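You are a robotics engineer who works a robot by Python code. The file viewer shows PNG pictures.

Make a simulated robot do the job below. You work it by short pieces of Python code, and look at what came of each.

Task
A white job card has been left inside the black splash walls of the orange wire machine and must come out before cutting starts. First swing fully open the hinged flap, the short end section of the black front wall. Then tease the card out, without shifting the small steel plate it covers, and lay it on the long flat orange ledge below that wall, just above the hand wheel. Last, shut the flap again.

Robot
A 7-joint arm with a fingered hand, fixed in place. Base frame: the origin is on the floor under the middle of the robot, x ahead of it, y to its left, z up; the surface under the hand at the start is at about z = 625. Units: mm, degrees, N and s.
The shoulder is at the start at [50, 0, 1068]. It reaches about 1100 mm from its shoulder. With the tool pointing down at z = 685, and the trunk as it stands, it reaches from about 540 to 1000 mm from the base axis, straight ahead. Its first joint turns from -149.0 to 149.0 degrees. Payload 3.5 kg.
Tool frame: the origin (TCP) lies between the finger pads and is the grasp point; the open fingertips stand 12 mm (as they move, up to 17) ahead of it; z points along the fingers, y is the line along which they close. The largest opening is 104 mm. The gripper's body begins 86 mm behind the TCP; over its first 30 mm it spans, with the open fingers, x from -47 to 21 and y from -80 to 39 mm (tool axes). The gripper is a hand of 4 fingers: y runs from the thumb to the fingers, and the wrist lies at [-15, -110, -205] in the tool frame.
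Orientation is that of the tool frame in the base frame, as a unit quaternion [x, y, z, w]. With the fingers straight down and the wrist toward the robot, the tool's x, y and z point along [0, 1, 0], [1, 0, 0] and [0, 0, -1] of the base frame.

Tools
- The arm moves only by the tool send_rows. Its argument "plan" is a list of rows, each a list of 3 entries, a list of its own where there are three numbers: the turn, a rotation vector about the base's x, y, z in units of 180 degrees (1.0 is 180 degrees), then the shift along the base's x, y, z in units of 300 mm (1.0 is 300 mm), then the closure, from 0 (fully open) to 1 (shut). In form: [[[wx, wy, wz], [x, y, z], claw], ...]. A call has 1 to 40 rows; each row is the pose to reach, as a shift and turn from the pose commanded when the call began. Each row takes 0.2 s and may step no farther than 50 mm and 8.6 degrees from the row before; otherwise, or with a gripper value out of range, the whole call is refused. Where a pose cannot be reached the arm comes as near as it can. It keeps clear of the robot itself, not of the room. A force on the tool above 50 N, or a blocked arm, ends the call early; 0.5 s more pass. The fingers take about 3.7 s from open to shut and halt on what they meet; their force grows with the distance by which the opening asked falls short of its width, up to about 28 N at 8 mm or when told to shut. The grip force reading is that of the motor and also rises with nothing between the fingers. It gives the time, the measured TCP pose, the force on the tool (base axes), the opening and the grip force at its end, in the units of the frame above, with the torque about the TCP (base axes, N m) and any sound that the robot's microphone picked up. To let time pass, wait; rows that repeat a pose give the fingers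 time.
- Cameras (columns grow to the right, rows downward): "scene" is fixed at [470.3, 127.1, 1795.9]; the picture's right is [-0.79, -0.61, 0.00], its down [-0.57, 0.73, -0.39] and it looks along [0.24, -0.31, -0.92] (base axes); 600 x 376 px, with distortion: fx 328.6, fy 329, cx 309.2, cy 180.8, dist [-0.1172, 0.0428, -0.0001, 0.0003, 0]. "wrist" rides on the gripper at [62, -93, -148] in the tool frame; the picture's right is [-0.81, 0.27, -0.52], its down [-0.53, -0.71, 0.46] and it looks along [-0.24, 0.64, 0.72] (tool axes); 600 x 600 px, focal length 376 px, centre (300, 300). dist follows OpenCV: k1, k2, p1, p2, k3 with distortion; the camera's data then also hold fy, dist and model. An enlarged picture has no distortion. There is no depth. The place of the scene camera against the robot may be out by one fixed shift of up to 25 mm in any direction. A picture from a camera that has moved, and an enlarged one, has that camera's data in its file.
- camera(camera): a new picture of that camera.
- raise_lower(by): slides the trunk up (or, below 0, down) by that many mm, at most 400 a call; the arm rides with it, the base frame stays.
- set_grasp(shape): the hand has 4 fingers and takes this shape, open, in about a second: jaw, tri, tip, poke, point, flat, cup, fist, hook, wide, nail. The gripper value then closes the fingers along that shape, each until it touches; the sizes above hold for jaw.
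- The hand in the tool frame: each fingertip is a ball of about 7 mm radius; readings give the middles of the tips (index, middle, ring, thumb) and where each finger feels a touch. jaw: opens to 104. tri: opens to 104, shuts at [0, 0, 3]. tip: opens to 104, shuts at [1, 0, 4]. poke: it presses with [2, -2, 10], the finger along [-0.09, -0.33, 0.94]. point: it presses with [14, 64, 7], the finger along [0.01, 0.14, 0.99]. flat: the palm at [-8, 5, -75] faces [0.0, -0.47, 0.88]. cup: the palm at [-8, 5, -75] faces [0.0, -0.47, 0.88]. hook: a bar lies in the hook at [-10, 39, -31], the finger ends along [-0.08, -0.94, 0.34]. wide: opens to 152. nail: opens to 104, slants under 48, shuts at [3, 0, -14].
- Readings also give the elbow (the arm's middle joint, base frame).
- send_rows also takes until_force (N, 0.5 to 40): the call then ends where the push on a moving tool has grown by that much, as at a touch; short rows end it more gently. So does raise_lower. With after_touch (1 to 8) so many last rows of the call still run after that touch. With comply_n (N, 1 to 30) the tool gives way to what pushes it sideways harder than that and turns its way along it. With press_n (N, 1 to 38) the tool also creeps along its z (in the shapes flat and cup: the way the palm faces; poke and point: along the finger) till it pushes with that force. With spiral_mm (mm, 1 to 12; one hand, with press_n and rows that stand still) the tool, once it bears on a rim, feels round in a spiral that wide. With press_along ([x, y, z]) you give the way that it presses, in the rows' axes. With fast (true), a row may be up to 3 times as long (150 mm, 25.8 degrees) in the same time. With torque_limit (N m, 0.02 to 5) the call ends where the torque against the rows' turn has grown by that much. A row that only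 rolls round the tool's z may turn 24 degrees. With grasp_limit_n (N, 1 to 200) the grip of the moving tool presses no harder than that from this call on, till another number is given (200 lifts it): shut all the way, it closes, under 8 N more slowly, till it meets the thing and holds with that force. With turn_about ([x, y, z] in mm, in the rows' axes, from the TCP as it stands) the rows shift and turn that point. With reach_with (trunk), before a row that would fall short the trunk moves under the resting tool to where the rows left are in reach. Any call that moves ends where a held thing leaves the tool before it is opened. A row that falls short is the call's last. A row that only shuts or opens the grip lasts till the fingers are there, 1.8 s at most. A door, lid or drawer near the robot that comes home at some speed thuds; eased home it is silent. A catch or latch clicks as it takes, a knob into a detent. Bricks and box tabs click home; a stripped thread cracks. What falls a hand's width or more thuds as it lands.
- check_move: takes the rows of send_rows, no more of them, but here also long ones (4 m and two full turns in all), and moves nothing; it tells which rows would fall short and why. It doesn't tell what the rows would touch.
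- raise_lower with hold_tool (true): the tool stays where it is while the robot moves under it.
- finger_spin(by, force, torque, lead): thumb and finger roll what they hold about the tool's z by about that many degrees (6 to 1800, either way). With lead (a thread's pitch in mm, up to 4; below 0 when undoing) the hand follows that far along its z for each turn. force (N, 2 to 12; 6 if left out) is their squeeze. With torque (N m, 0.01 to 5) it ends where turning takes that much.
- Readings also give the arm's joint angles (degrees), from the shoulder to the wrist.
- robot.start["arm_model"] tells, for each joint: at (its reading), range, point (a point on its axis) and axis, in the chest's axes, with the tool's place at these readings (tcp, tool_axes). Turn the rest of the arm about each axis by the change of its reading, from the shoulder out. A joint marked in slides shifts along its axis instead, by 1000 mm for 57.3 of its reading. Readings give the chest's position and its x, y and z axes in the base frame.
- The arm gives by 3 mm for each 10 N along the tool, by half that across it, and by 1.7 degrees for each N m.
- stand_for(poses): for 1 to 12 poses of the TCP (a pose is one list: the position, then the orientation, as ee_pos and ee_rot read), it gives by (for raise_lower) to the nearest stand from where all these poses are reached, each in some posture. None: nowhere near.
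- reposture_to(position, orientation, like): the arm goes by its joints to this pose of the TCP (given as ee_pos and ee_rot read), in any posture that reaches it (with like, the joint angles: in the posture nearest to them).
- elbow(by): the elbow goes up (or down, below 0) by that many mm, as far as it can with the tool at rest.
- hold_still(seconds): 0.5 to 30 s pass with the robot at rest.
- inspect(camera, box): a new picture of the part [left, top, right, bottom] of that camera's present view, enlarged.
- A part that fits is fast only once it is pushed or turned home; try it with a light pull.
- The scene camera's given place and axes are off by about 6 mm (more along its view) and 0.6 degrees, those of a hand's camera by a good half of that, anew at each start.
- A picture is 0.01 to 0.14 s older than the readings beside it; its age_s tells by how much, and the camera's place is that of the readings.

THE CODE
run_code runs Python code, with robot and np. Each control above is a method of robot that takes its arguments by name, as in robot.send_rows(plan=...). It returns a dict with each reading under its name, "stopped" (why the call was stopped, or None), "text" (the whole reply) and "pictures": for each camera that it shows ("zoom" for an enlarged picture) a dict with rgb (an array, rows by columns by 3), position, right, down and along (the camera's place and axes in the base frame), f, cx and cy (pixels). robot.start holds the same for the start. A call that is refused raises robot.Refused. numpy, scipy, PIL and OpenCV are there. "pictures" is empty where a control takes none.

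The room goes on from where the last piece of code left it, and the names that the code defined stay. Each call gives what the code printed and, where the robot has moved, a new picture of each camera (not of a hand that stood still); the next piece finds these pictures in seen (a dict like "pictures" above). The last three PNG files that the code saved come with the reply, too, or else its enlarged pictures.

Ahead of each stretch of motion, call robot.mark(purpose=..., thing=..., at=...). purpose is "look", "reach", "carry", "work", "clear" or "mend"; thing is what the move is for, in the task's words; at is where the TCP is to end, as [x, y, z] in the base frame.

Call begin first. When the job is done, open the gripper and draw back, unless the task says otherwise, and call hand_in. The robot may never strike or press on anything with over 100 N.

Request:
begin()

```text
The code runs in /workdir/runs/start0.
t: 0.0
ee_pos: [522.1, -293.8, 1239.6]
ee_rot: [0.707, 0.708, 0.0, 0.0]
wrist_force: [0.0, 0.2, -0.2]
moment: [-0.03, 0.01, 0.01]
grip_width: 103.7
finger_force: 0.0
shape: jaw
fingertips: [[6.6, 57.5, 3.1], [-11.0, 59.3, 3.6], [-27.1, 58.7, -0.3], [0.1, -58.7, 2.6]]
joint angles: [40.4, 128.4, 6.5, 5.3, 23.2, -97.9, -30.9]
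elbow: [353.1, -256.8, 1383.2]
trunk travel left (down, up): [-553.0, 157.0]
chest position: [-1.2, 0.2, 1067.7]
chest axes: [[1.0, -0.0002, 0.0006], [0.0002, 1.0, 0.0001], [-0.0006, -0.0001, 1.0]]
at 0 s; pictures: scene, wrist
```

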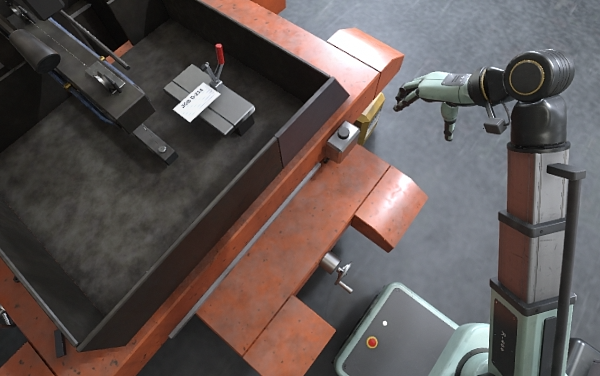

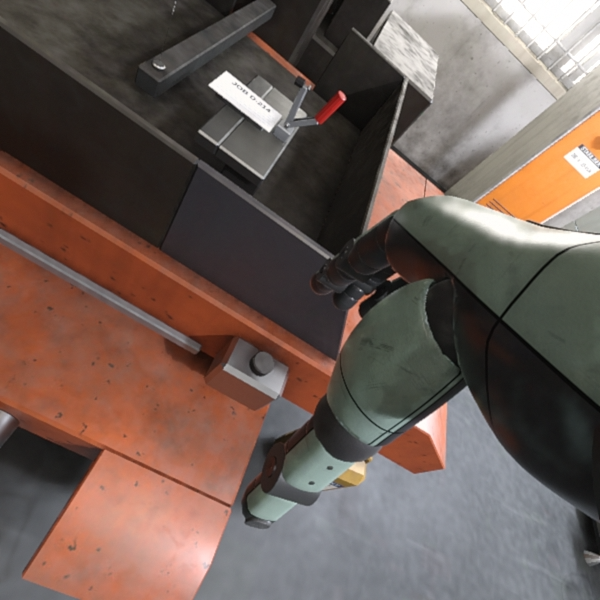

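```python
import numpy as np, json
from PIL import Image
s=robot.start
for k,v in s.items():
    if k not in('pictures','text'): print(k,v)
for c,p in s['pictures'].items():
    print(c,{k:v for k,v in p.items() if k!='rgb'})
z1=robot.inspect(camera='scene',box=[150,30,370,180])
z2=robot.inspect(camera='wrist',box=[130,0,430,300])
z3=robot.inspect(camera='wrist',box=[130,130,430,430])
```

```text
stopped None
t 0.0
ee_pos [522.1, -293.8, 1239.6]
ee_rot [0.707, 0.708, 0.0, 0.0]
wrist_force [0.0, 0.2, -0.2]
moment [-0.03, 0.01, 0.01]
grip_width 103.7
finger_force 0.0
shape jaw
fingertips [[6.6, 57.5, 3.1], [-11.0, 59.3, 3.6], [-27.1, 58.7, -0.3], [0.1, -58.7, 2.6]]
joint angles [40.4, 128.4, 6.5, 5.3, 23.2, -97.9, -30.9]
elbow [353.1, -256.8, 1383.2]
trunk travel left (down, up) [-553.0, 157.0]
chest position [-1.2, 0.2, 1067.7]
chest axes [[1.0, -0.0002, 0.0006], [0.0002, 1.0, 0.0001], [-0.0006, -0.0001, 1.0]]
arm_model {'at': [40.45, 128.41, 6.51, 5.34, 23.2, -97.89, -30.87], 'range': [[-147.0, 147.0], [38.0, 138.0], [0.0, 14.0], [0.0, 14.0], [-164.0, 164.0], [-115.0, 115.0], [-172.0, 172.0]], 'point': [[50.5, 0.1, -129.4], [50.6, 0.1, 0.6], [285.5, -200.0, 245.0], [353.0, -257.6, 315.3], [353.0, -257.6, 315.3], [412.7, -308.4, 377.4], [451.8, -308.4, 325.5]], 'axis': [[-0.0006, -0.0001, -1.0], [-0.6487, -0.761, 0.0004], [0.5967, -0.5083, 0.621], [0.5967, -0.5083, 0.621], [0.5967, -0.5083, 0.621], [-0.4102, -0.8583, -0.3084], [0.6013, -0.0003, -0.7991]], 'slides': [False, False, True, True, False, False, False], 'tcp': [523.0, -293.5, 172.1], 'tool_axes': [[0.0003, 1.0, -0.0002], [1.0, -0.0003, -0.0007], [-0.0007, -0.0002, -1.0]]}
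scene {'position': array([ 470.3,  127.1, 1795.9]), 'right': array([-0.789 , -0.6144,  0.    ]), 'down': array([-0.5652,  0.7258, -0.3921]), 'along': array([ 0.2409, -0.3094, -0.9199]), 'f': 328.6, 'cx': 309.2, 'cy': 180.8, 'fy': 329.0, 'dist': array([-1.172e-01,  4.280e-02, -1.000e-04,  3.000e-04,  0.000e+00]), 'model': 'radial', 'age_s': 0.13}
wrist {'position': array([ 429.2, -231.7, 1388.5]), 'right': array([ 0.273 , -0.8099,  0.5193]), 'down': array([-0.7125, -0.5328, -0.4566]), 'along': array([ 0.6464, -0.2454, -0.7225]), 'f': 375.8, 'cx': 300.0, 'cy': 300.0, 'age_s': 0.111}
at 0 s; pictures: 002_zoom.png, 003_zoom.png, 004_zoom.png
```

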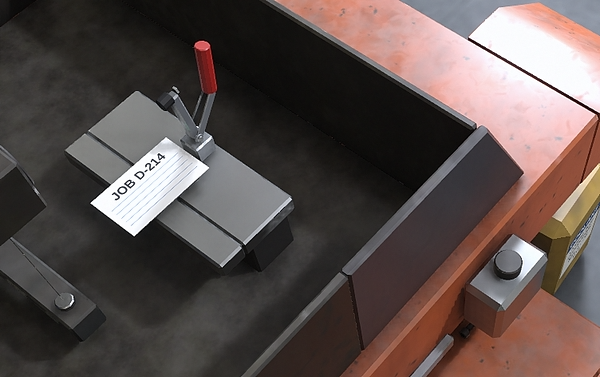

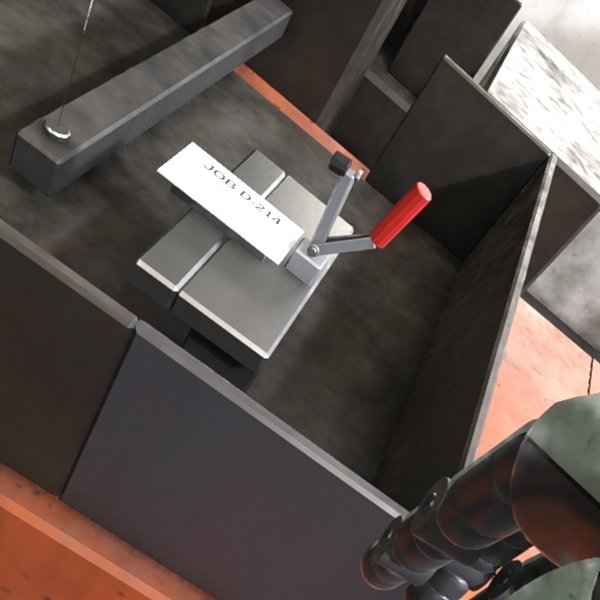

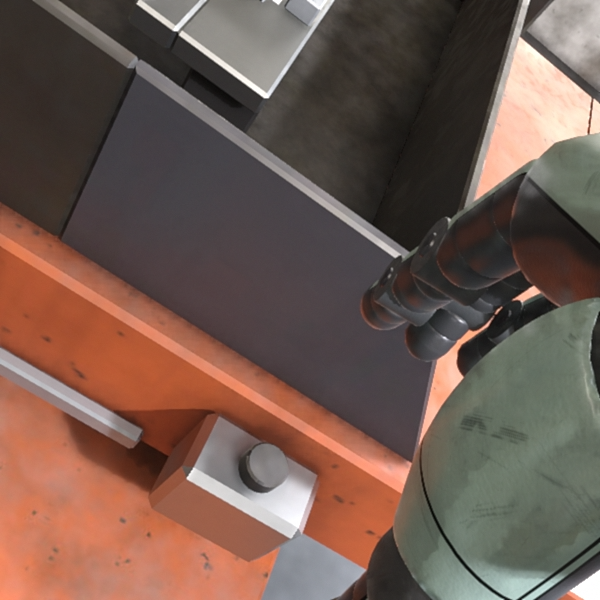

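```python
import cv2
from scipy.spatial.transform import Rotation as R
def ray(p,u,v):
    if p.get('dist') is not None and np.any(p['dist']):
        K=np.array([[p['f'],0,p['cx']],[0,p.get('fy',p['f']),p['cy']],[0,0,1]])
        x,y=cv2.undistortPoints(np.array([[[u,v]]],float),K,np.array(p['dist']))[0,0]
    else:
        x=(u-p['cx'])/p['f'];y=(v-p['cy'])/p.get('fy',p['f'])
    d=x*np.array(p['right'])+y*np.array(p['down'])+np.array(p['along'])
    return np.array(p['position'],float),d/np.linalg.norm(d)
def tri(*obs):
    A=np.zeros((3,3));b=np.zeros(3);rs=[ray(*o) for o in obs]
    for o,d in rs:
        M=np.eye(3)-np.outer(d,d);A+=M;b+=M@o
    X=np.linalg.solve(A,b)
    return X.round(1),[round(float(np.linalg.norm(np.cross(X-o,d))),1) for o,d in rs]
def onz(p,u,v,z):
    o,d=ray(p,u,v);return (o+d*(z-o[2])/d[2]).round(1)
def onplane(p,u,v,ax,val):
    o,d=ray(p,u,v);return (o+d*(val-o[ax])/d[ax]).round(1)
def proj(p,X):
    X=np.array(X,float)-p['position'];c=np.array([X@p['right'],X@p['down'],X@p['along']])
    x,y=c[0]/c[2],c[1]/c[2]
    if p.get('dist') is not None and np.any(p['dist']):
        k1,k2,p1,p2,k3=p['dist'];r2=x*x+y*y;f=1+k1*r2+k2*r2*r2
        x,y=x*f+2*p1*x*y+p2*(r2+2*x*x),y*f+p1*(r2+2*y*y)+2*p2*x*y
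    return np.array([p['cx']+p['f']*x,p['cy']+p.get('fy',p['f'])*y])
S0=s['pictures']['scene'];W0=s['pictures']['wrist']
Z1=z1['pictures']['zoom'];Z2=z2['pictures']['zoom'];Z3=z3['pictures']['zoom']
for z in (Z1,Z2,Z3): print({k:v for k,v in z.items() if k!='rgb'},z['rgb'].shape)
def zoom(cam,box): return robot.inspect(camera=cam,box=box)['pictures']['zoom']
ZS_card=zoom('scene',[160,65,260,140])
ZW_card=zoom('wrist',[200,55,305,160])
ZS_flap=zoom('scene',[250,65,410,185])
```

```text
{'position': array([ 470.3,  127.1, 1795.9]), 'right': array([-0.789 , -0.6144,  0.    ]), 'down': array([-0.5652,  0.7258, -0.3921]), 'along': array([ 0.2409, -0.3094, -0.9199]), 'f': 787.0, 'cx': 425.2, 'cy': 378.5, 'age_s': 0.13} (377, 600, 3)
{'position': array([ 429.2, -231.7, 1388.5]), 'right': array([ 0.273 , -0.8099,  0.5193]), 'down': array([-0.7125, -0.5328, -0.4566]), 'along': array([ 0.6464, -0.2454, -0.7225]), 'f': 751.6, 'cx': 340.0, 'cy': 600.0, 'age_s': 0.111} (600, 600, 3)
{'position': array([ 429.2, -231.7, 1388.5]), 'right': array([ 0.273 , -0.8099,  0.5193]), 'down': array([-0.7125, -0.5328, -0.4566]), 'along': array([ 0.6464, -0.2454, -0.7225]), 'f': 751.6, 'cx': 340.0, 'cy': 340.0, 'age_s': 0.111} (600, 600, 3)
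at 0 s; pictures: 005_zoom.png, 006_zoom.png, 007_zoom.png
```

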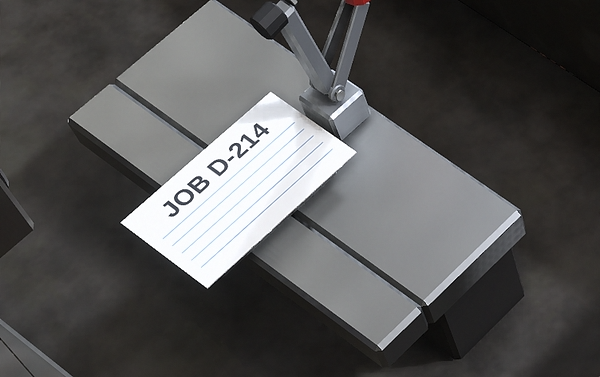

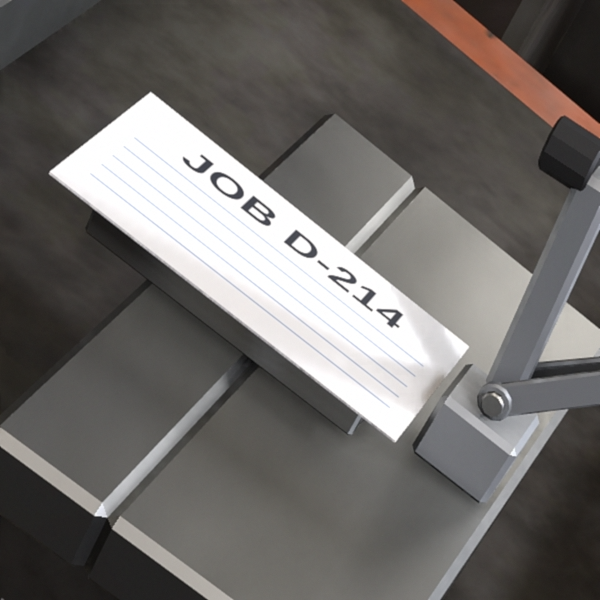

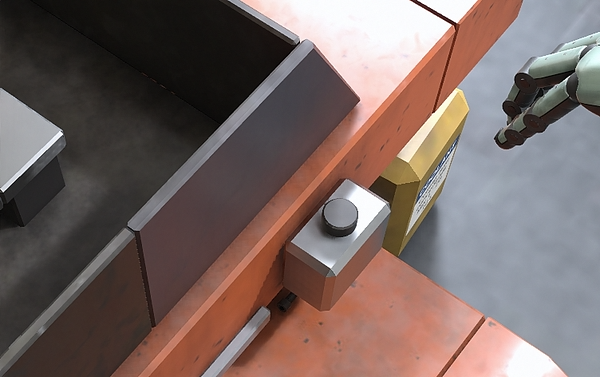

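```python
for n,a,b in [('A',(121,222),(151,93)),('B',(272,92),(468,347)),('C',(356,152),(396,439)),('D',(208,288),(50,172)),
              ('tab far-left slot',(112,85),(413,178)),('tab near slot',(416,309),(103,503)),('tab far left',(69,118),(334,114)),('pivot',(339,93),(493,403))]:
    print(n,tri((ZS_card,*a),(ZW_card,*b)))
print('flap top left',tri((ZS_flap,133,227),(Z3,138,65)))
print('flap bot left',tri((ZS_flap,155,326),(Z3,61,238)))
print('flap bot right',tri((ZS_flap,360,100),(Z3,412,462)))
print('knob',tri((ZS_flap,340,213),(Z3,267,465)))
print('red top',tri((Z1,202,45),(Z2,423,191)))
print('ledge corner',tri((S0,390,166),(W0,232,506)))
print('ledge2',tri((S0,352,216),(W0,104,450)))
print('ledge3',tri((S0,393,248),(W0,23,574)))
# own fingertips in scene
def Rm(q): return R.from_quat(q).as_matrix()
for t in s['fingertips']:
    X=np.array(s['ee_pos'])+Rm(s['ee_rot'])@np.array(t)
    print(X.round(1),proj(S0,X).round(1),proj(ZS_flap,X).round(1),proj(W0,X).round(1),proj(Z3,X).round(1))
Image.fromarray(S0['rgb']).resize((1800,1128),Image.LANCZOS).save('s0.png')
Image.fromarray(W0['rgb']).resize((1200,1200),Image.LANCZOS).save('w0.png')
```

```text
A (array([1128.4,  -69.9, 1016.4]), [0.1, 0.1])
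B (array([1124.6, -193.2, 1018.3]), [0.5, 0.5])
C (array([1051.7, -192.6, 1018.4]), [0.0, 0.0])
D (array([1053.4,  -69.5, 1016.8]), [0.5, 0.5])
tab far-left slot (array([1221.5, -141.3, 1003.7]), [0.1, 0.1])
tab near slot (array([ 956.1, -139.1, 1003.2]), [1.2, 1.2])
tab far left (array([1224.7, -107.2, 1002.3]), [0.0, 0.0])
pivot (array([1078.7, -211.1, 1033.6]), [0.8, 0.8])
flap top left (array([ 796.7, -158. , 1082.1]), [0.0, 0.0])
flap bot left (array([ 790.7, -158.2,  904.7]), [2.2, 2.2])
flap bot right (array([ 781.6, -491.3,  916.7]), [0.9, 0.9])
knob (array([ 726.5, -383. ,  885.1]), [0.1, 0.1])
red top (array([1089.5, -261. , 1131.4]), [2.0, 2.0])
ledge corner (array([ 562.5, -489. ,  677.8]), [4.9, 4.9])
ledge2 (array([ 567.8, -253.5,  626.4]), [4.0, 4.0])
ledge3 (array([ 382.2, -251.1,  606.6]), [6.6, 6.6])
[ 579.6 -287.1 1236.5] [390.9 111.3] [487.4 147.9] [311.9 286. ] [363.9 312. ]
[ 581.4 -304.7 1236. ] [394.5 105.5] [499.  129.6] [335.7 300.1] [411.3 340.3]
[ 580.8 -320.8 1239.9] [399.1  99.6] [513.9 110.8] [360.2 312.1] [460.4 364.1]
[ 463.4 -293.8 1237. ] [441.5 139.4] [648.  234.1] [251.2 499.4] [242.4 738.8]
at 0 s; pictures: s0.png, w0.png
```

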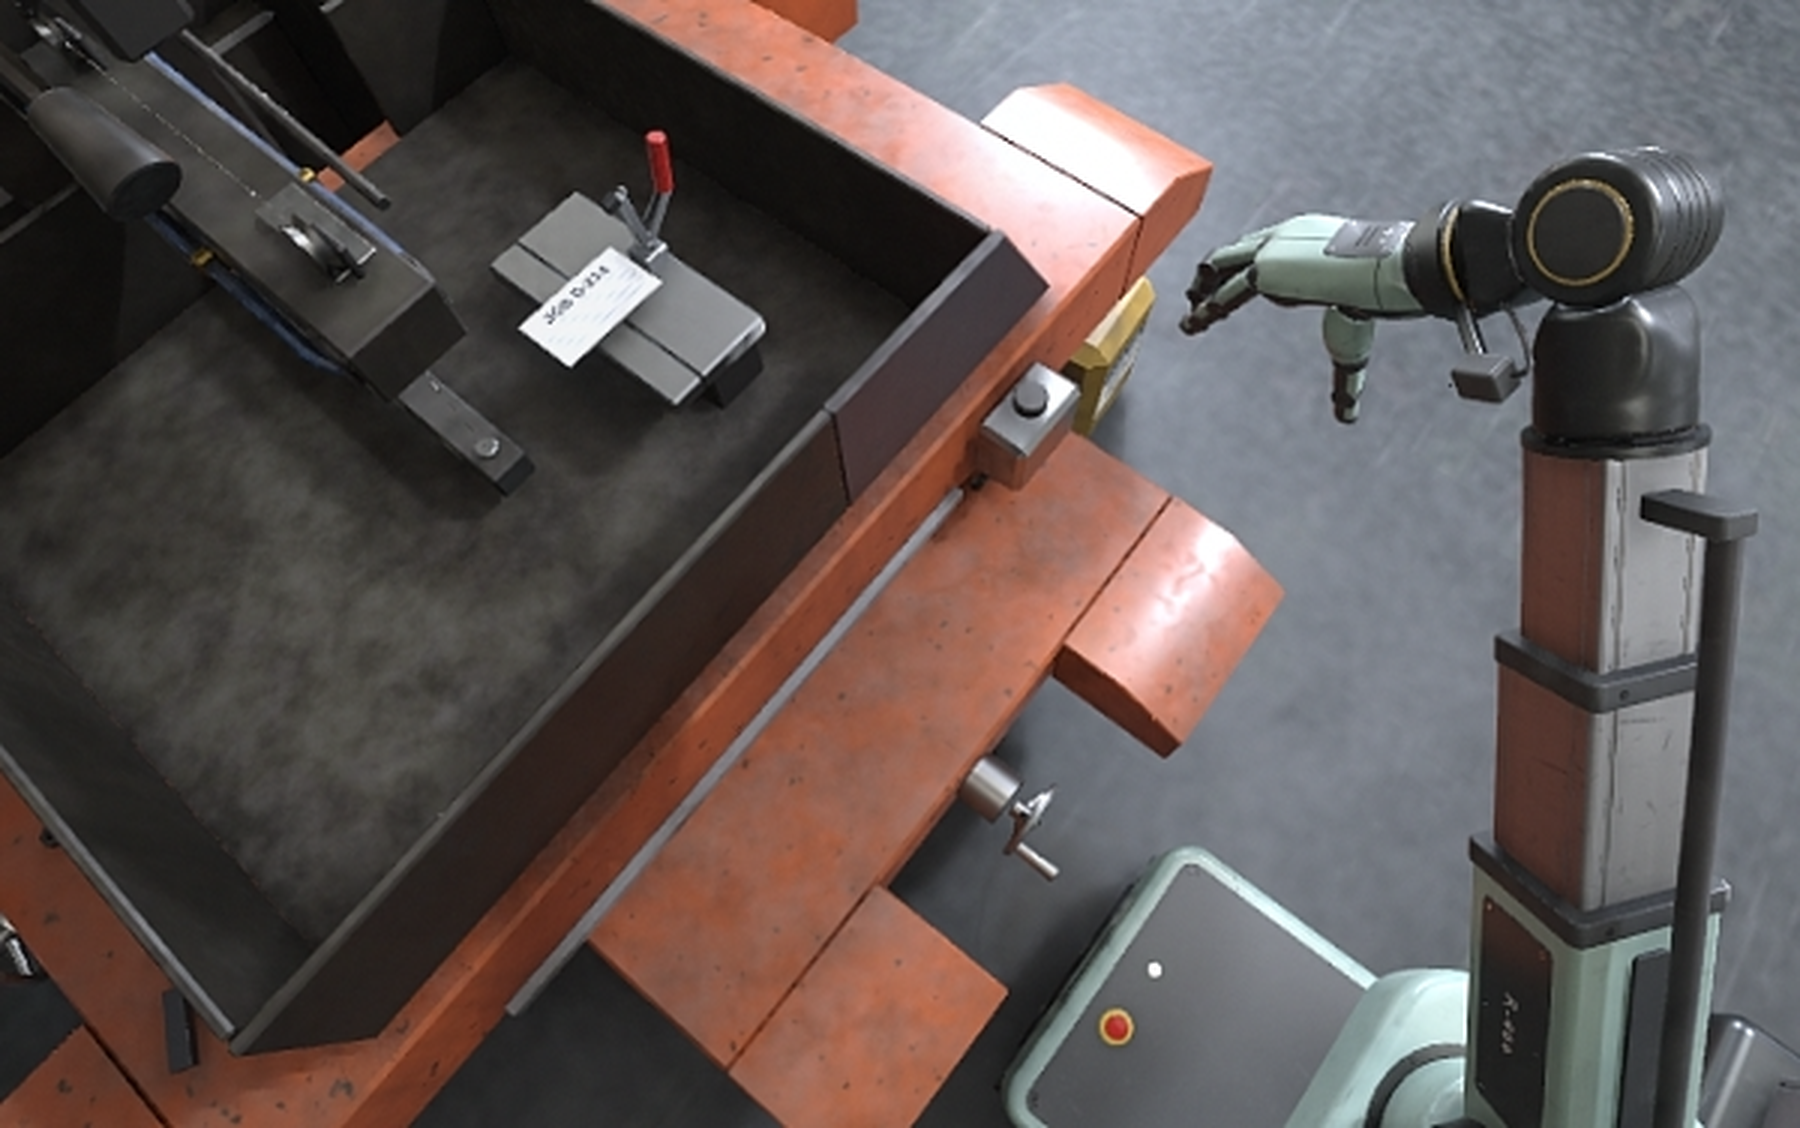

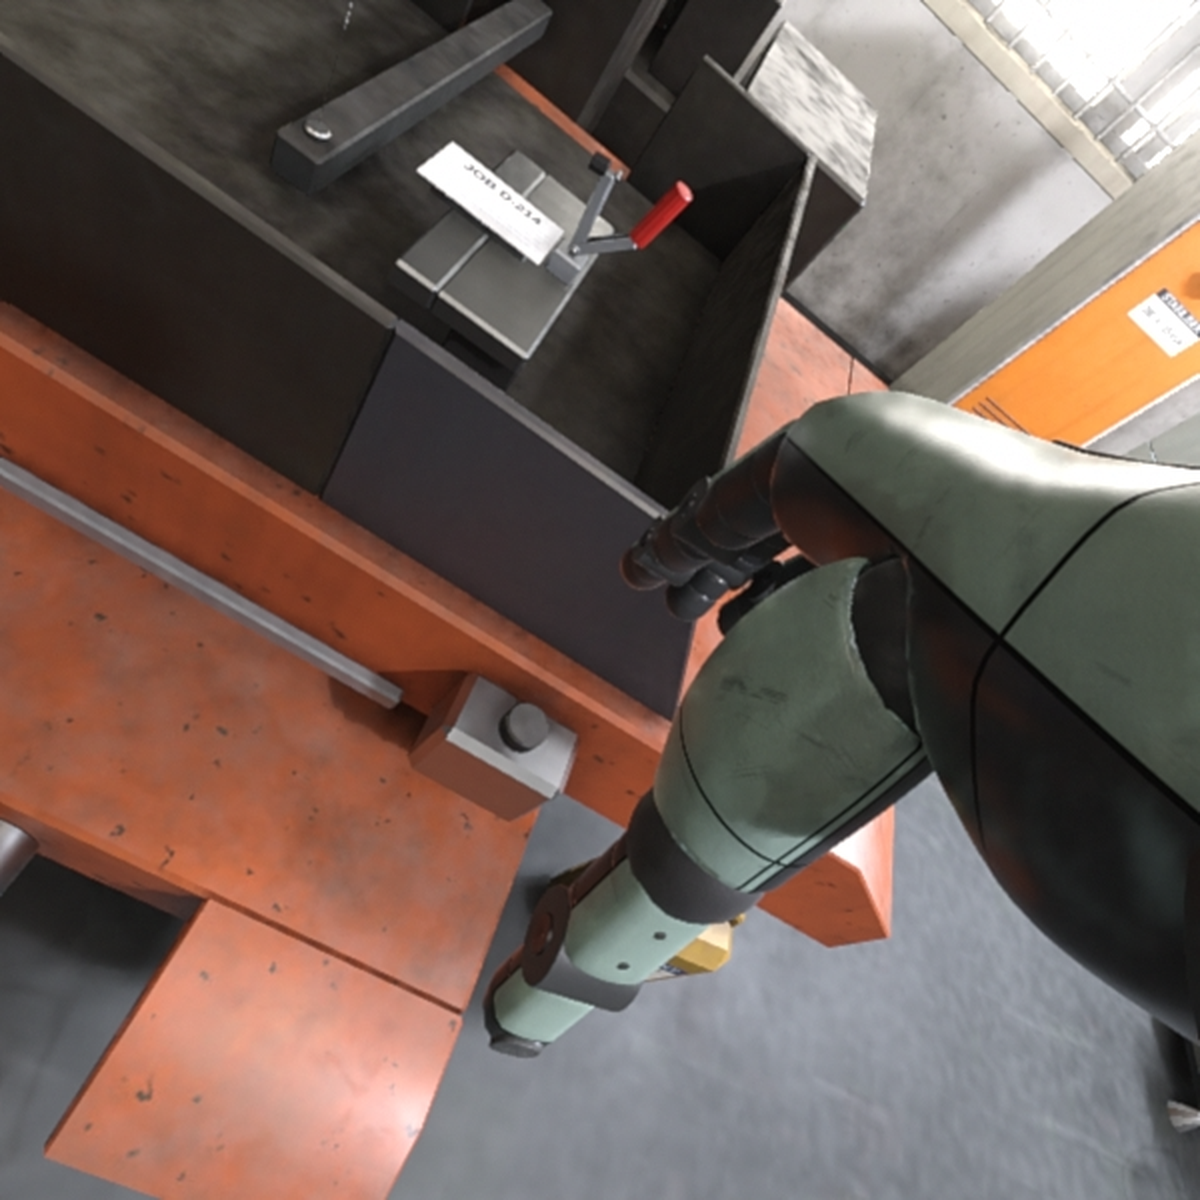

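```python
def save(z,name,gam=0.6,sc=2):
    a=(255*(z['rgb']/255.)**gam).astype(np.uint8)
    Image.fromarray(a).resize((int(a.shape[1]*sc),int(a.shape[0]*sc)),Image.LANCZOS).save(name)
ZS_r=zoom('scene',[290,55,390,118]);save(ZS_r,'a.png')
ZS_l=zoom('scene',[235,118,335,181]);save(ZS_l,'b.png')
ZS_h=zoom('scene',[380,65,500,145]);save(ZS_h,'c.png')
```

```text
at 0 s; pictures: a.png, b.png, c.png
```

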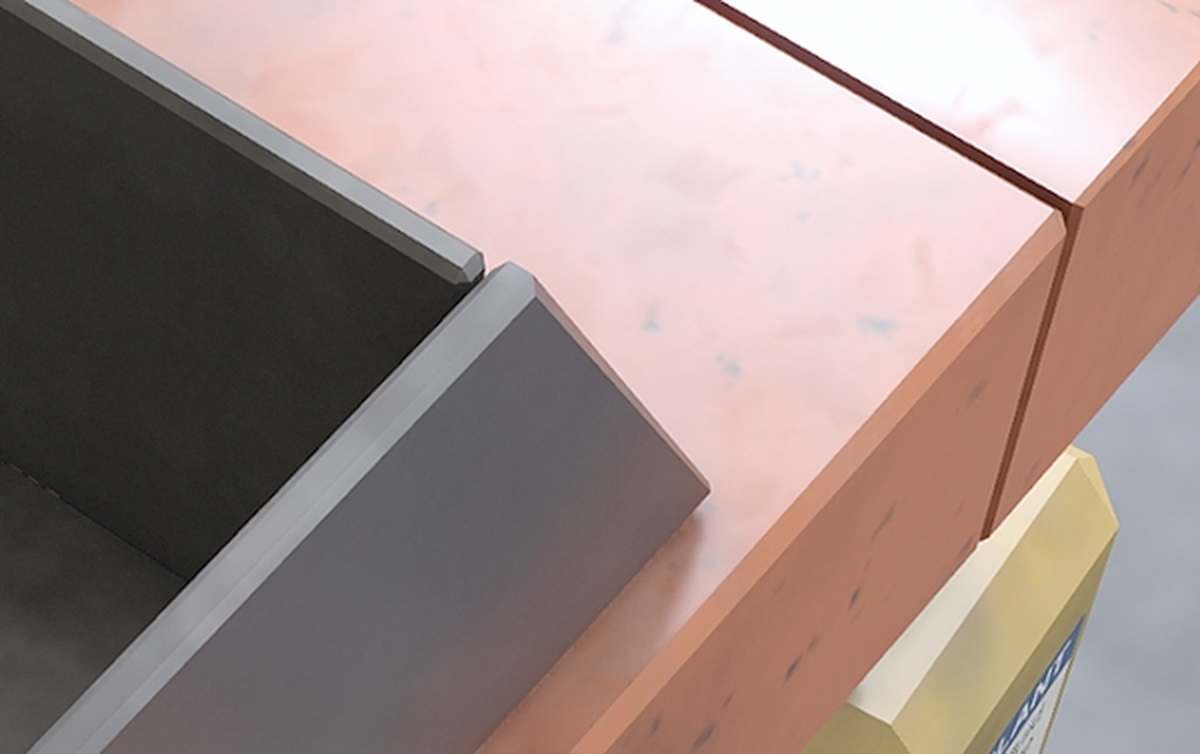

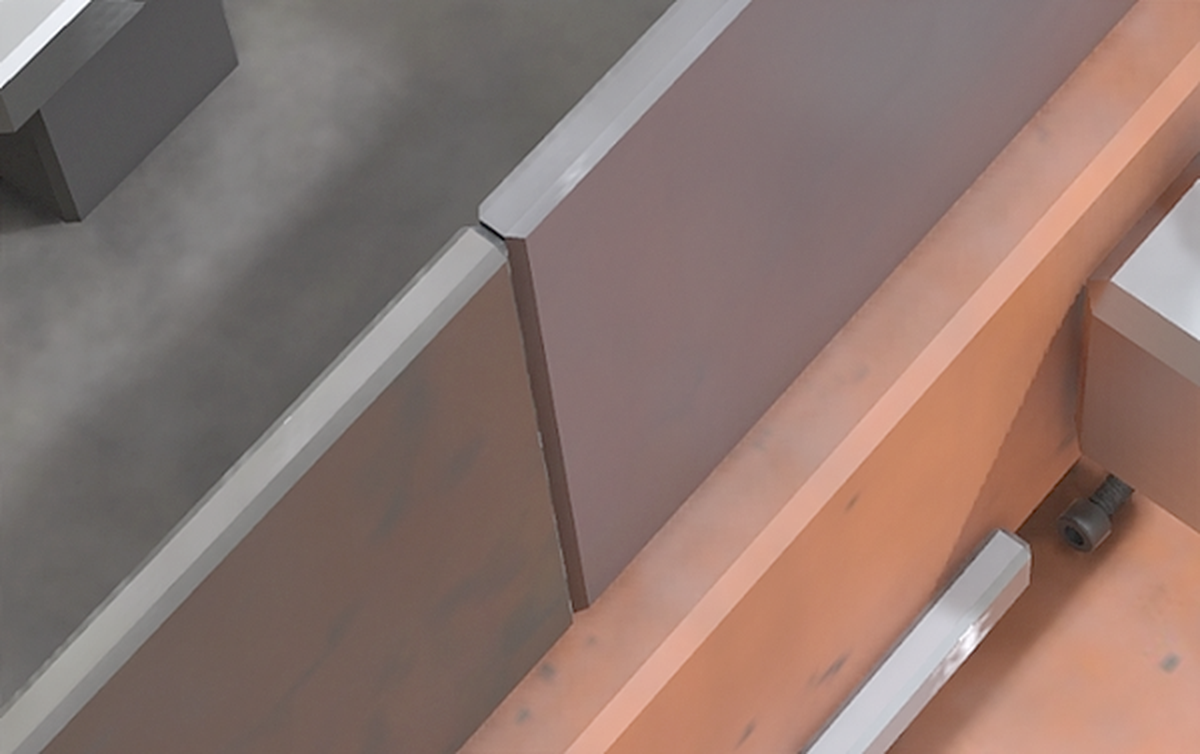

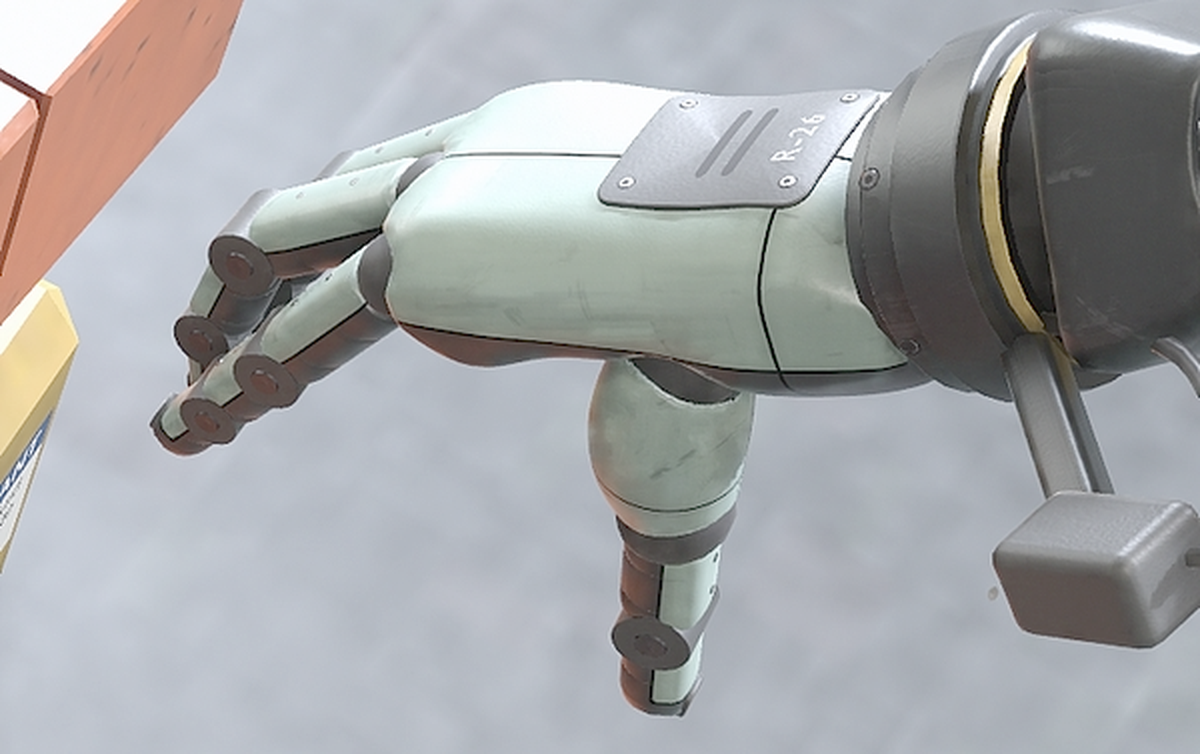

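```python
ZW_l=zoom('wrist',[130,145,240,255]);save(ZW_l,'a.png',sc=1.5)
ZW_r=zoom('wrist',[270,240,400,370]);save(ZW_r,'b.png',sc=1.5)
save(ZW_card,'c.png',sc=2)
```

```text
at 0 s; pictures: a.png, b.png, c.png
```

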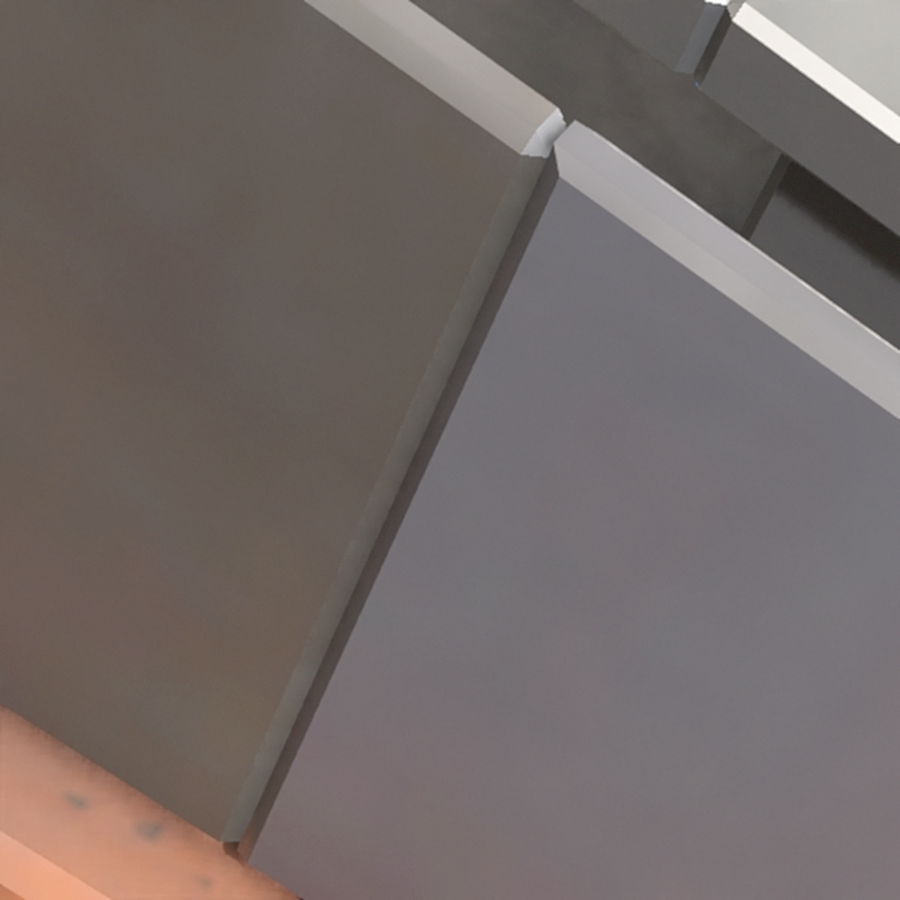

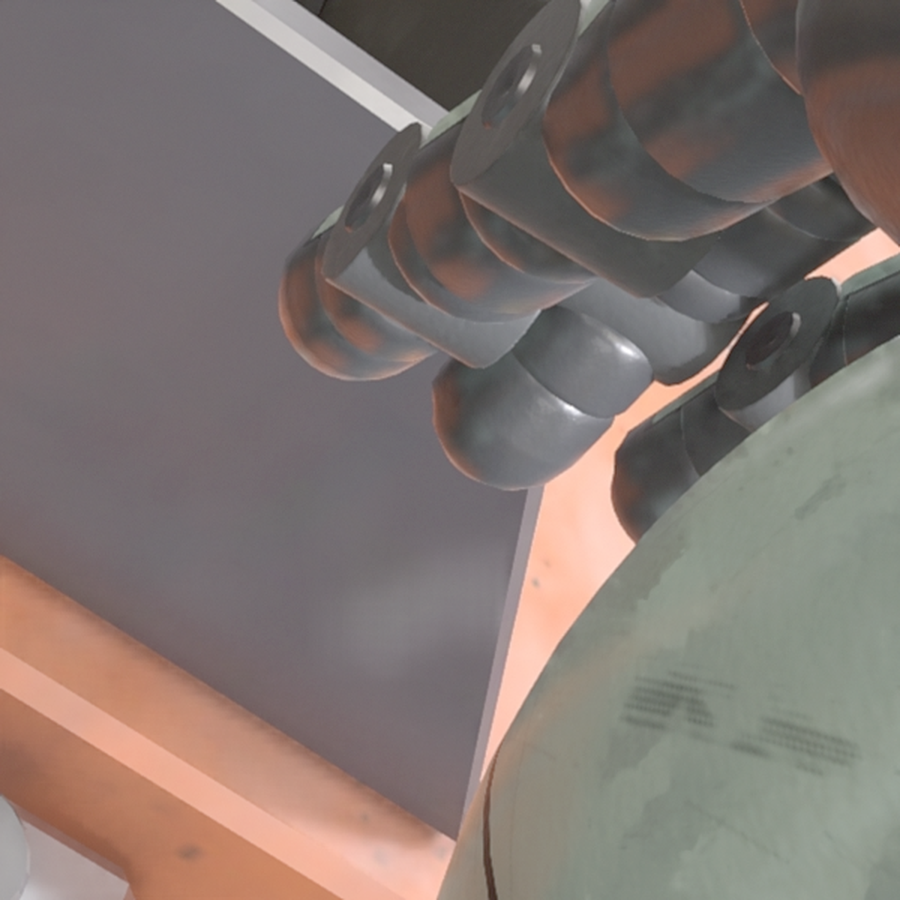

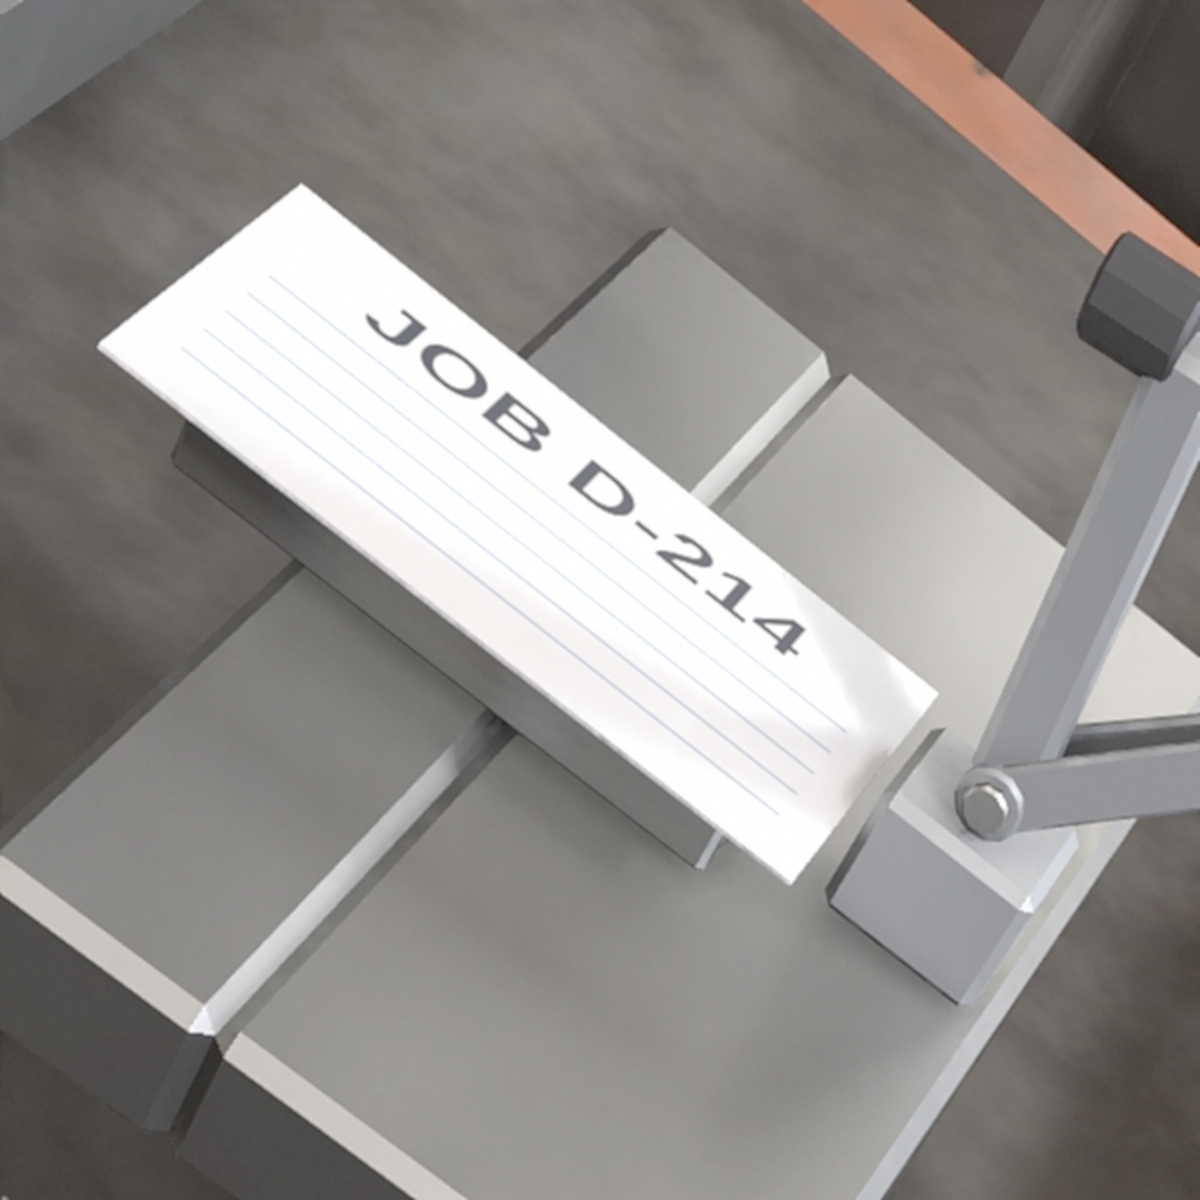

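```python
ZW_t=zoom('wrist',[215,440,315,540]);save(ZW_t,'a.png',sc=1.5)
ZS_w=zoom('scene',[85,75,225,175]);save(ZS_w,'b.png',sc=2)
ZS_led=zoom('scene',[240,150,440,330]);save(ZS_led,'c.png',sc=2,gam=0.8)
for t in s['fingertips']:
    X=np.array(s['ee_pos'])+Rm(s['ee_rot'])@np.array(t)
    print(X.round(1),(2*proj(ZS_h,X)).round(1),(1.5*proj(ZW_r,X)).round(1),(1.5*proj(ZW_t,X)).round(1))
print(ZS_h['f'],ZW_r['f'],ZW_t['f'])
```

```text
[ 579.6 -287.1 1236.5] [131.4 451.1] [290.4 318.4] [  872.4 -1386. ]
[ 581.4 -304.7 1236. ] [164.7 398.6] [454.7 416.3] [ 1086.  -1258.8]
[ 580.8 -320.8 1239.9] [207.6 344.7] [624.5 498.8] [ 1306.8 -1151.5]
[ 463.4 -293.8 1237. ] [592.7 698.8] [-130.  1795.6] [326.  534.3]
1447.7 1734.4 2254.7
at 0 s; pictures: a.png, b.png, c.png
```

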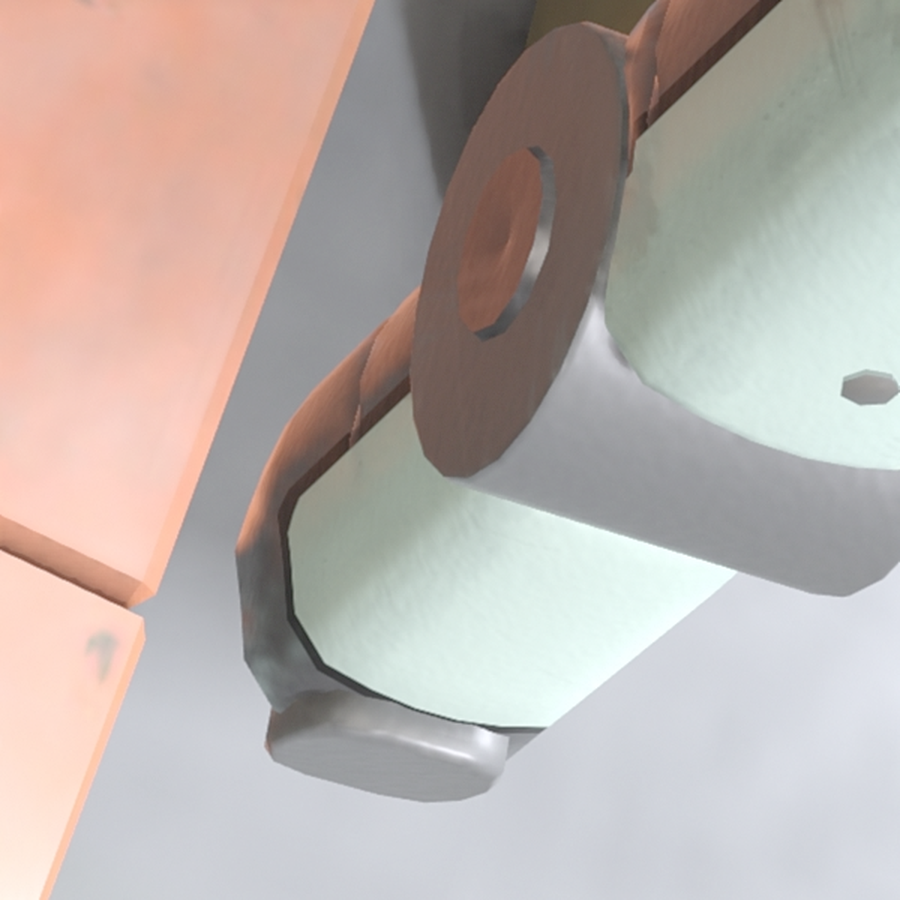

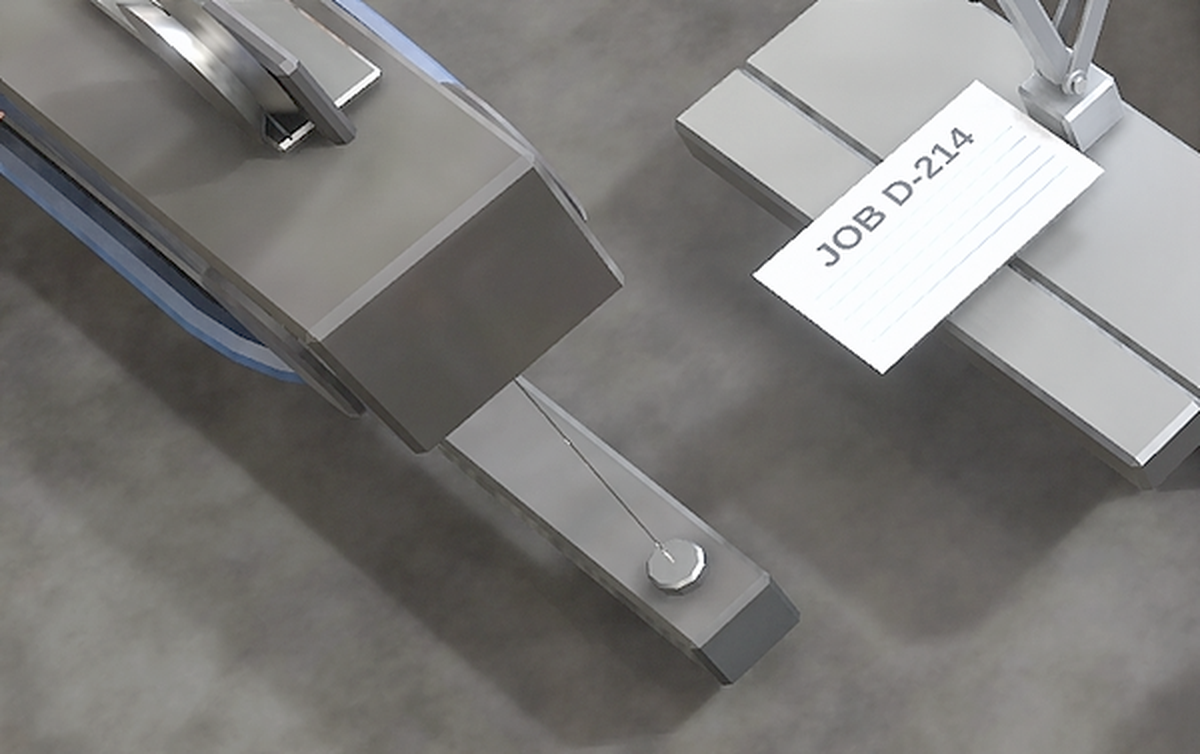

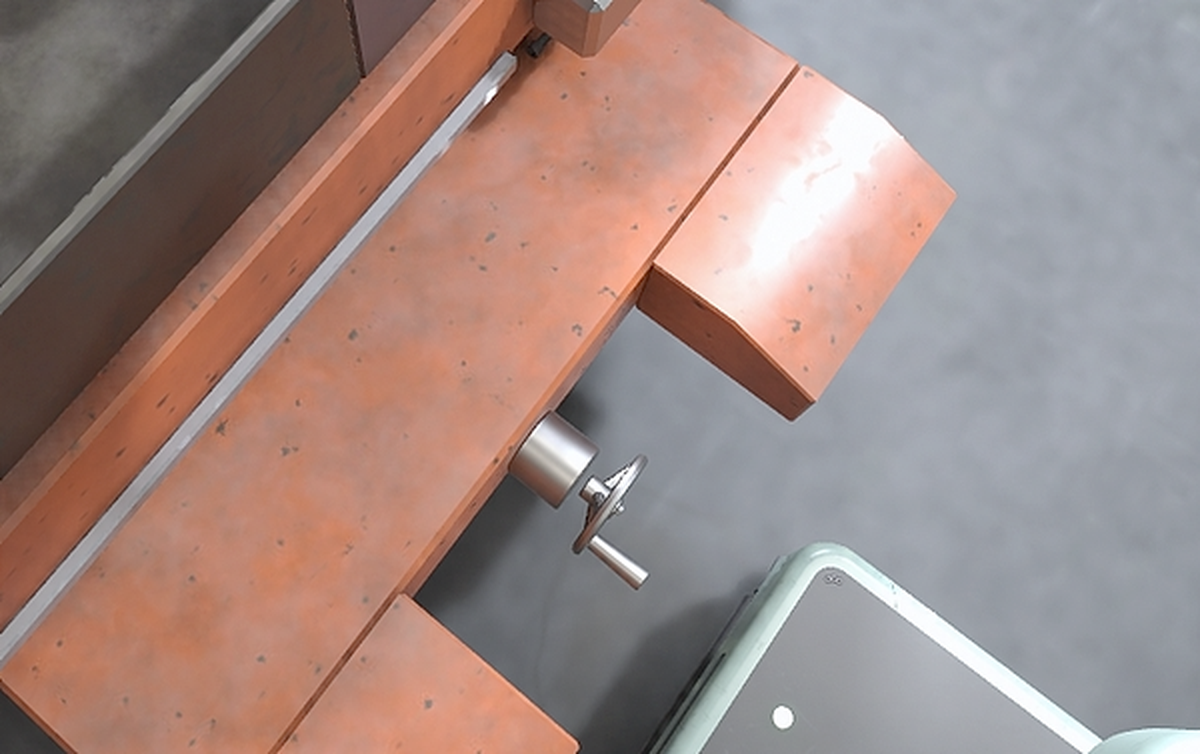

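```python
from scipy.optimize import least_squares
OBS=[]  # (name, cam, pic, u, v, sigma in px of the base camera)
KNOWN={}
def ob(n,cam,p,u,v,sg=0.4): OBS.append((n,cam,p,u,v,sg))
CAL=np.zeros(12)
def cor(p,cam,c=None):
    c=CAL if c is None else c
    q=dict(p);B=np.array([p['right'],p['down'],p['along']]).T
    k=c[:6] if cam=='s' else c[6:12]
    B2=B@R.from_rotvec(np.radians(k[3:])).as_matrix()
    q['position']=np.array(p['position'])+B@k[:3];q['right'],q['down'],q['along']=B2.T
    return q
cs=lambda p:cor(p,'s');cw=lambda p:cor(p,'w')
CONS=[]
def bundle(verbose=True):
    global CAL,P
    names=sorted({o[0] for o in OBS})
    X0=[KNOWN[n][0] if n in KNOWN else tri(*[(cor(o[2],o[1]),o[3],o[4]) for o in OBS if o[0]==n])[0] for n in names]
    def res(x):
        c=x[:12];Pp=dict(zip(names,x[12:].reshape(-1,3)));r=[]
        for n,cam,p,u,v,sg in OBS:
            r+=list((proj(cor(p,cam,c),Pp[n])-[u,v])/p['f']*350/sg)
        for n,(X,sg) in KNOWN.items(): r+=list((Pp[n]-X)/sg)
        for f in CONS: r+=list(np.atleast_1d(f(Pp)))
        r+=list(c/np.array([12,12,14,.45,.45,.45,3,3,4,.3,.3,.3]))
        return np.array(r)
    sol=least_squares(res,np.r_[CAL,np.ravel(X0)])
    CAL=sol.x[:12];P=dict(zip(names,sol.x[12:].reshape(-1,3)))
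    sd=np.sqrt(np.diag(np.linalg.inv(sol.jac.T@sol.jac)))
    if verbose:
        print('cal',CAL.round(2),'cost',round(sol.cost,1))
        for i,n in enumerate(names): print(n,P[n].round(1),sd[12+3*i:15+3*i].round(1))
        print('big',[(o[0],o[1],sol.fun[2*i:2*i+2].round(1)) for i,o in enumerate(OBS) if np.abs(sol.fun[2*i:2*i+2]).max()>2])
tipsW=lambda r:[np.array(r['ee_pos'])+Rm(r['ee_rot'])@np.array(t) for t in r['fingertips']]
T=tipsW(s)
for i,n in enumerate(['i0','m0','r0','t0']): KNOWN[n]=(T[i],1.2)
ob('i0','s',ZS_h,183/2,425/2,.7);ob('t0','s',ZS_h,655/2,680/2,.7)
ob('i0','w',ZW_r,355/1.5,305/1.5,1);ob('m0','w',ZW_r,510/1.5,413/1.5,1);ob('r0','w',ZW_r,688/1.5,490/1.5,1.5);ob('t0','w',ZW_t,420/1.5,580/1.5,2.5)
for n,a,b in [('A',(121,222),(151,92)),('B',(272,92),(468.5,346.5)),('C',(356,152),(396,440)),('D',(208,288),(49,172)),
              ('tabFS',(112,85),(412,177)),('tabNS',(416,308),(103,502)),('tabFL',(69,118),(334,114)),('pivot',(339,93),(493,403))]:
    ob(n,'s',ZS_card,*a);ob(n,'w',ZW_card,*b)
ob('flapTL','s',ZS_l,525/2,238/2);ob('flapTL','w',ZW_l,560/1.5,177/1.5)
ob('flapBL','s',ZS_l,589/2,607/2);ob('flapBL','w',ZW_l,250/1.5,864/1.5)
ob('wallBR','s',ZS_l,571/2,624/2);ob('wallBR','w',ZW_l,222/1.5,840/1.5)
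ob('flapBR','s',ZS_r,708/2,492/2);ob('flapBR','w',ZW_r,458/1.5,840/1.5)
ob('knob','s',ZS_flap,340,213);ob('knob','w',Z3,267,465)
ob('guide','s',ZS_w,675/2,563/2);ob('guide','w',Z2,58,127)
ob('led1','s',ZS_led,801/2,67/2);ob('led1','w',ZW_t,143/1.5,618/1.5)
ob('led2','s',ZS_led,655/2,263/2);ob('led2','w',W0,104.5,450,.8)
ob('led3','s',ZS_led,815/2,402/2);ob('led3','w',W0,23,574,.8)
CONS=[lambda P:(np.array([P[k][2] for k in 'BCD'])-P['A'][2])/0.5,
      lambda P:(P['flapTL'][:2]-P['flapBL'][:2])/2, lambda P:(P['flapBL'][2]-P['flapBR'][2])/1,
      lambda P:(P['tabFS'][2]-P['tabNS'][2])/0.5,lambda P:(P['led1'][2]-P['led2'][2])/1]
bundle()
zt=P['tabFS'][2]
print('plate',onz(cw(ZW_card),175/2,462/2,zt),onz(cw(ZW_card),700/2,867/2,zt))
print('flapTR',onz(cs(ZS_r),535/2,297/2,P['flapTL'][2]))
print('wall left end',onz(cs(S0),80,351,P['flapTL'][2]))
```

```text
cal [-5.95  4.17 12.07  0.09 -0.22 -0.08 -4.01 -0.24  1.8  -0.18 -0.16 -0.05] cost 7.9
A [1136.6  -64.4 1005.6] [11.   3.8  6.1]
B [1135.3 -189.  1005.6] [11.   2.9  6.2]
C [1061.8 -188.6 1005.5] [9.7 2.7 6.1]
D [1061.4  -64.  1005.6] [9.7 3.7 6.2]
flapBL [ 800.2 -155.3  884.4] [5.4 2.4 7.4]
flapBR [ 799.2 -502.3  884.3] [5.6 4.9 7.4]
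flapTL [ 800.  -155.2 1068. ] [5.1 2.1 4.5]
guide [1099.2   38.3  956. ] [10.7  5.1  7.3]
i0 [ 580.  -287.3 1237.1] [1.  0.8 1. ]
knob [ 740.5 -388.1  854.1] [5.  3.4 8.6]
led1 [ 567.6 -503.8  631. ] [ 3.5  6.1 13.9]
led2 [ 567.  -253.   631.2] [ 3.4  3.  13.9]
led3 [ 384.3 -248.9  592.4] [ 3.1  3.1 14.2]
m0 [ 581.3 -304.8 1235.9] [1.  0.8 1. ]
pivot [1089.2 -207.1 1020.7] [10.2  2.7  5.9]
r0 [ 581.1 -321.  1240.2] [1.  0.9 1. ]
t0 [ 462.9 -293.9 1236.7] [1.  0.9 1.1]
tabFL [1234.7 -102.1  990.1] [13.1  3.8  6.9]
tabFS [1231.8 -136.3  991.4] [12.7  3.5  6.4]
tabNS [ 964.8 -134.7  991.4] [8.1 2.7 6.4]
wallBR [ 800.5 -148.8  885.7] [5.6 2.4 7.6]
big []
plate [1071.5  -78.1  991.4] [1071.3 -175.   991.4]
flapTR [ 798.4 -393.8 1068. ]
wall left end [ 803.4  481.1 1068. ]
at 0 s; pictures: none, as the robot has not moved
```

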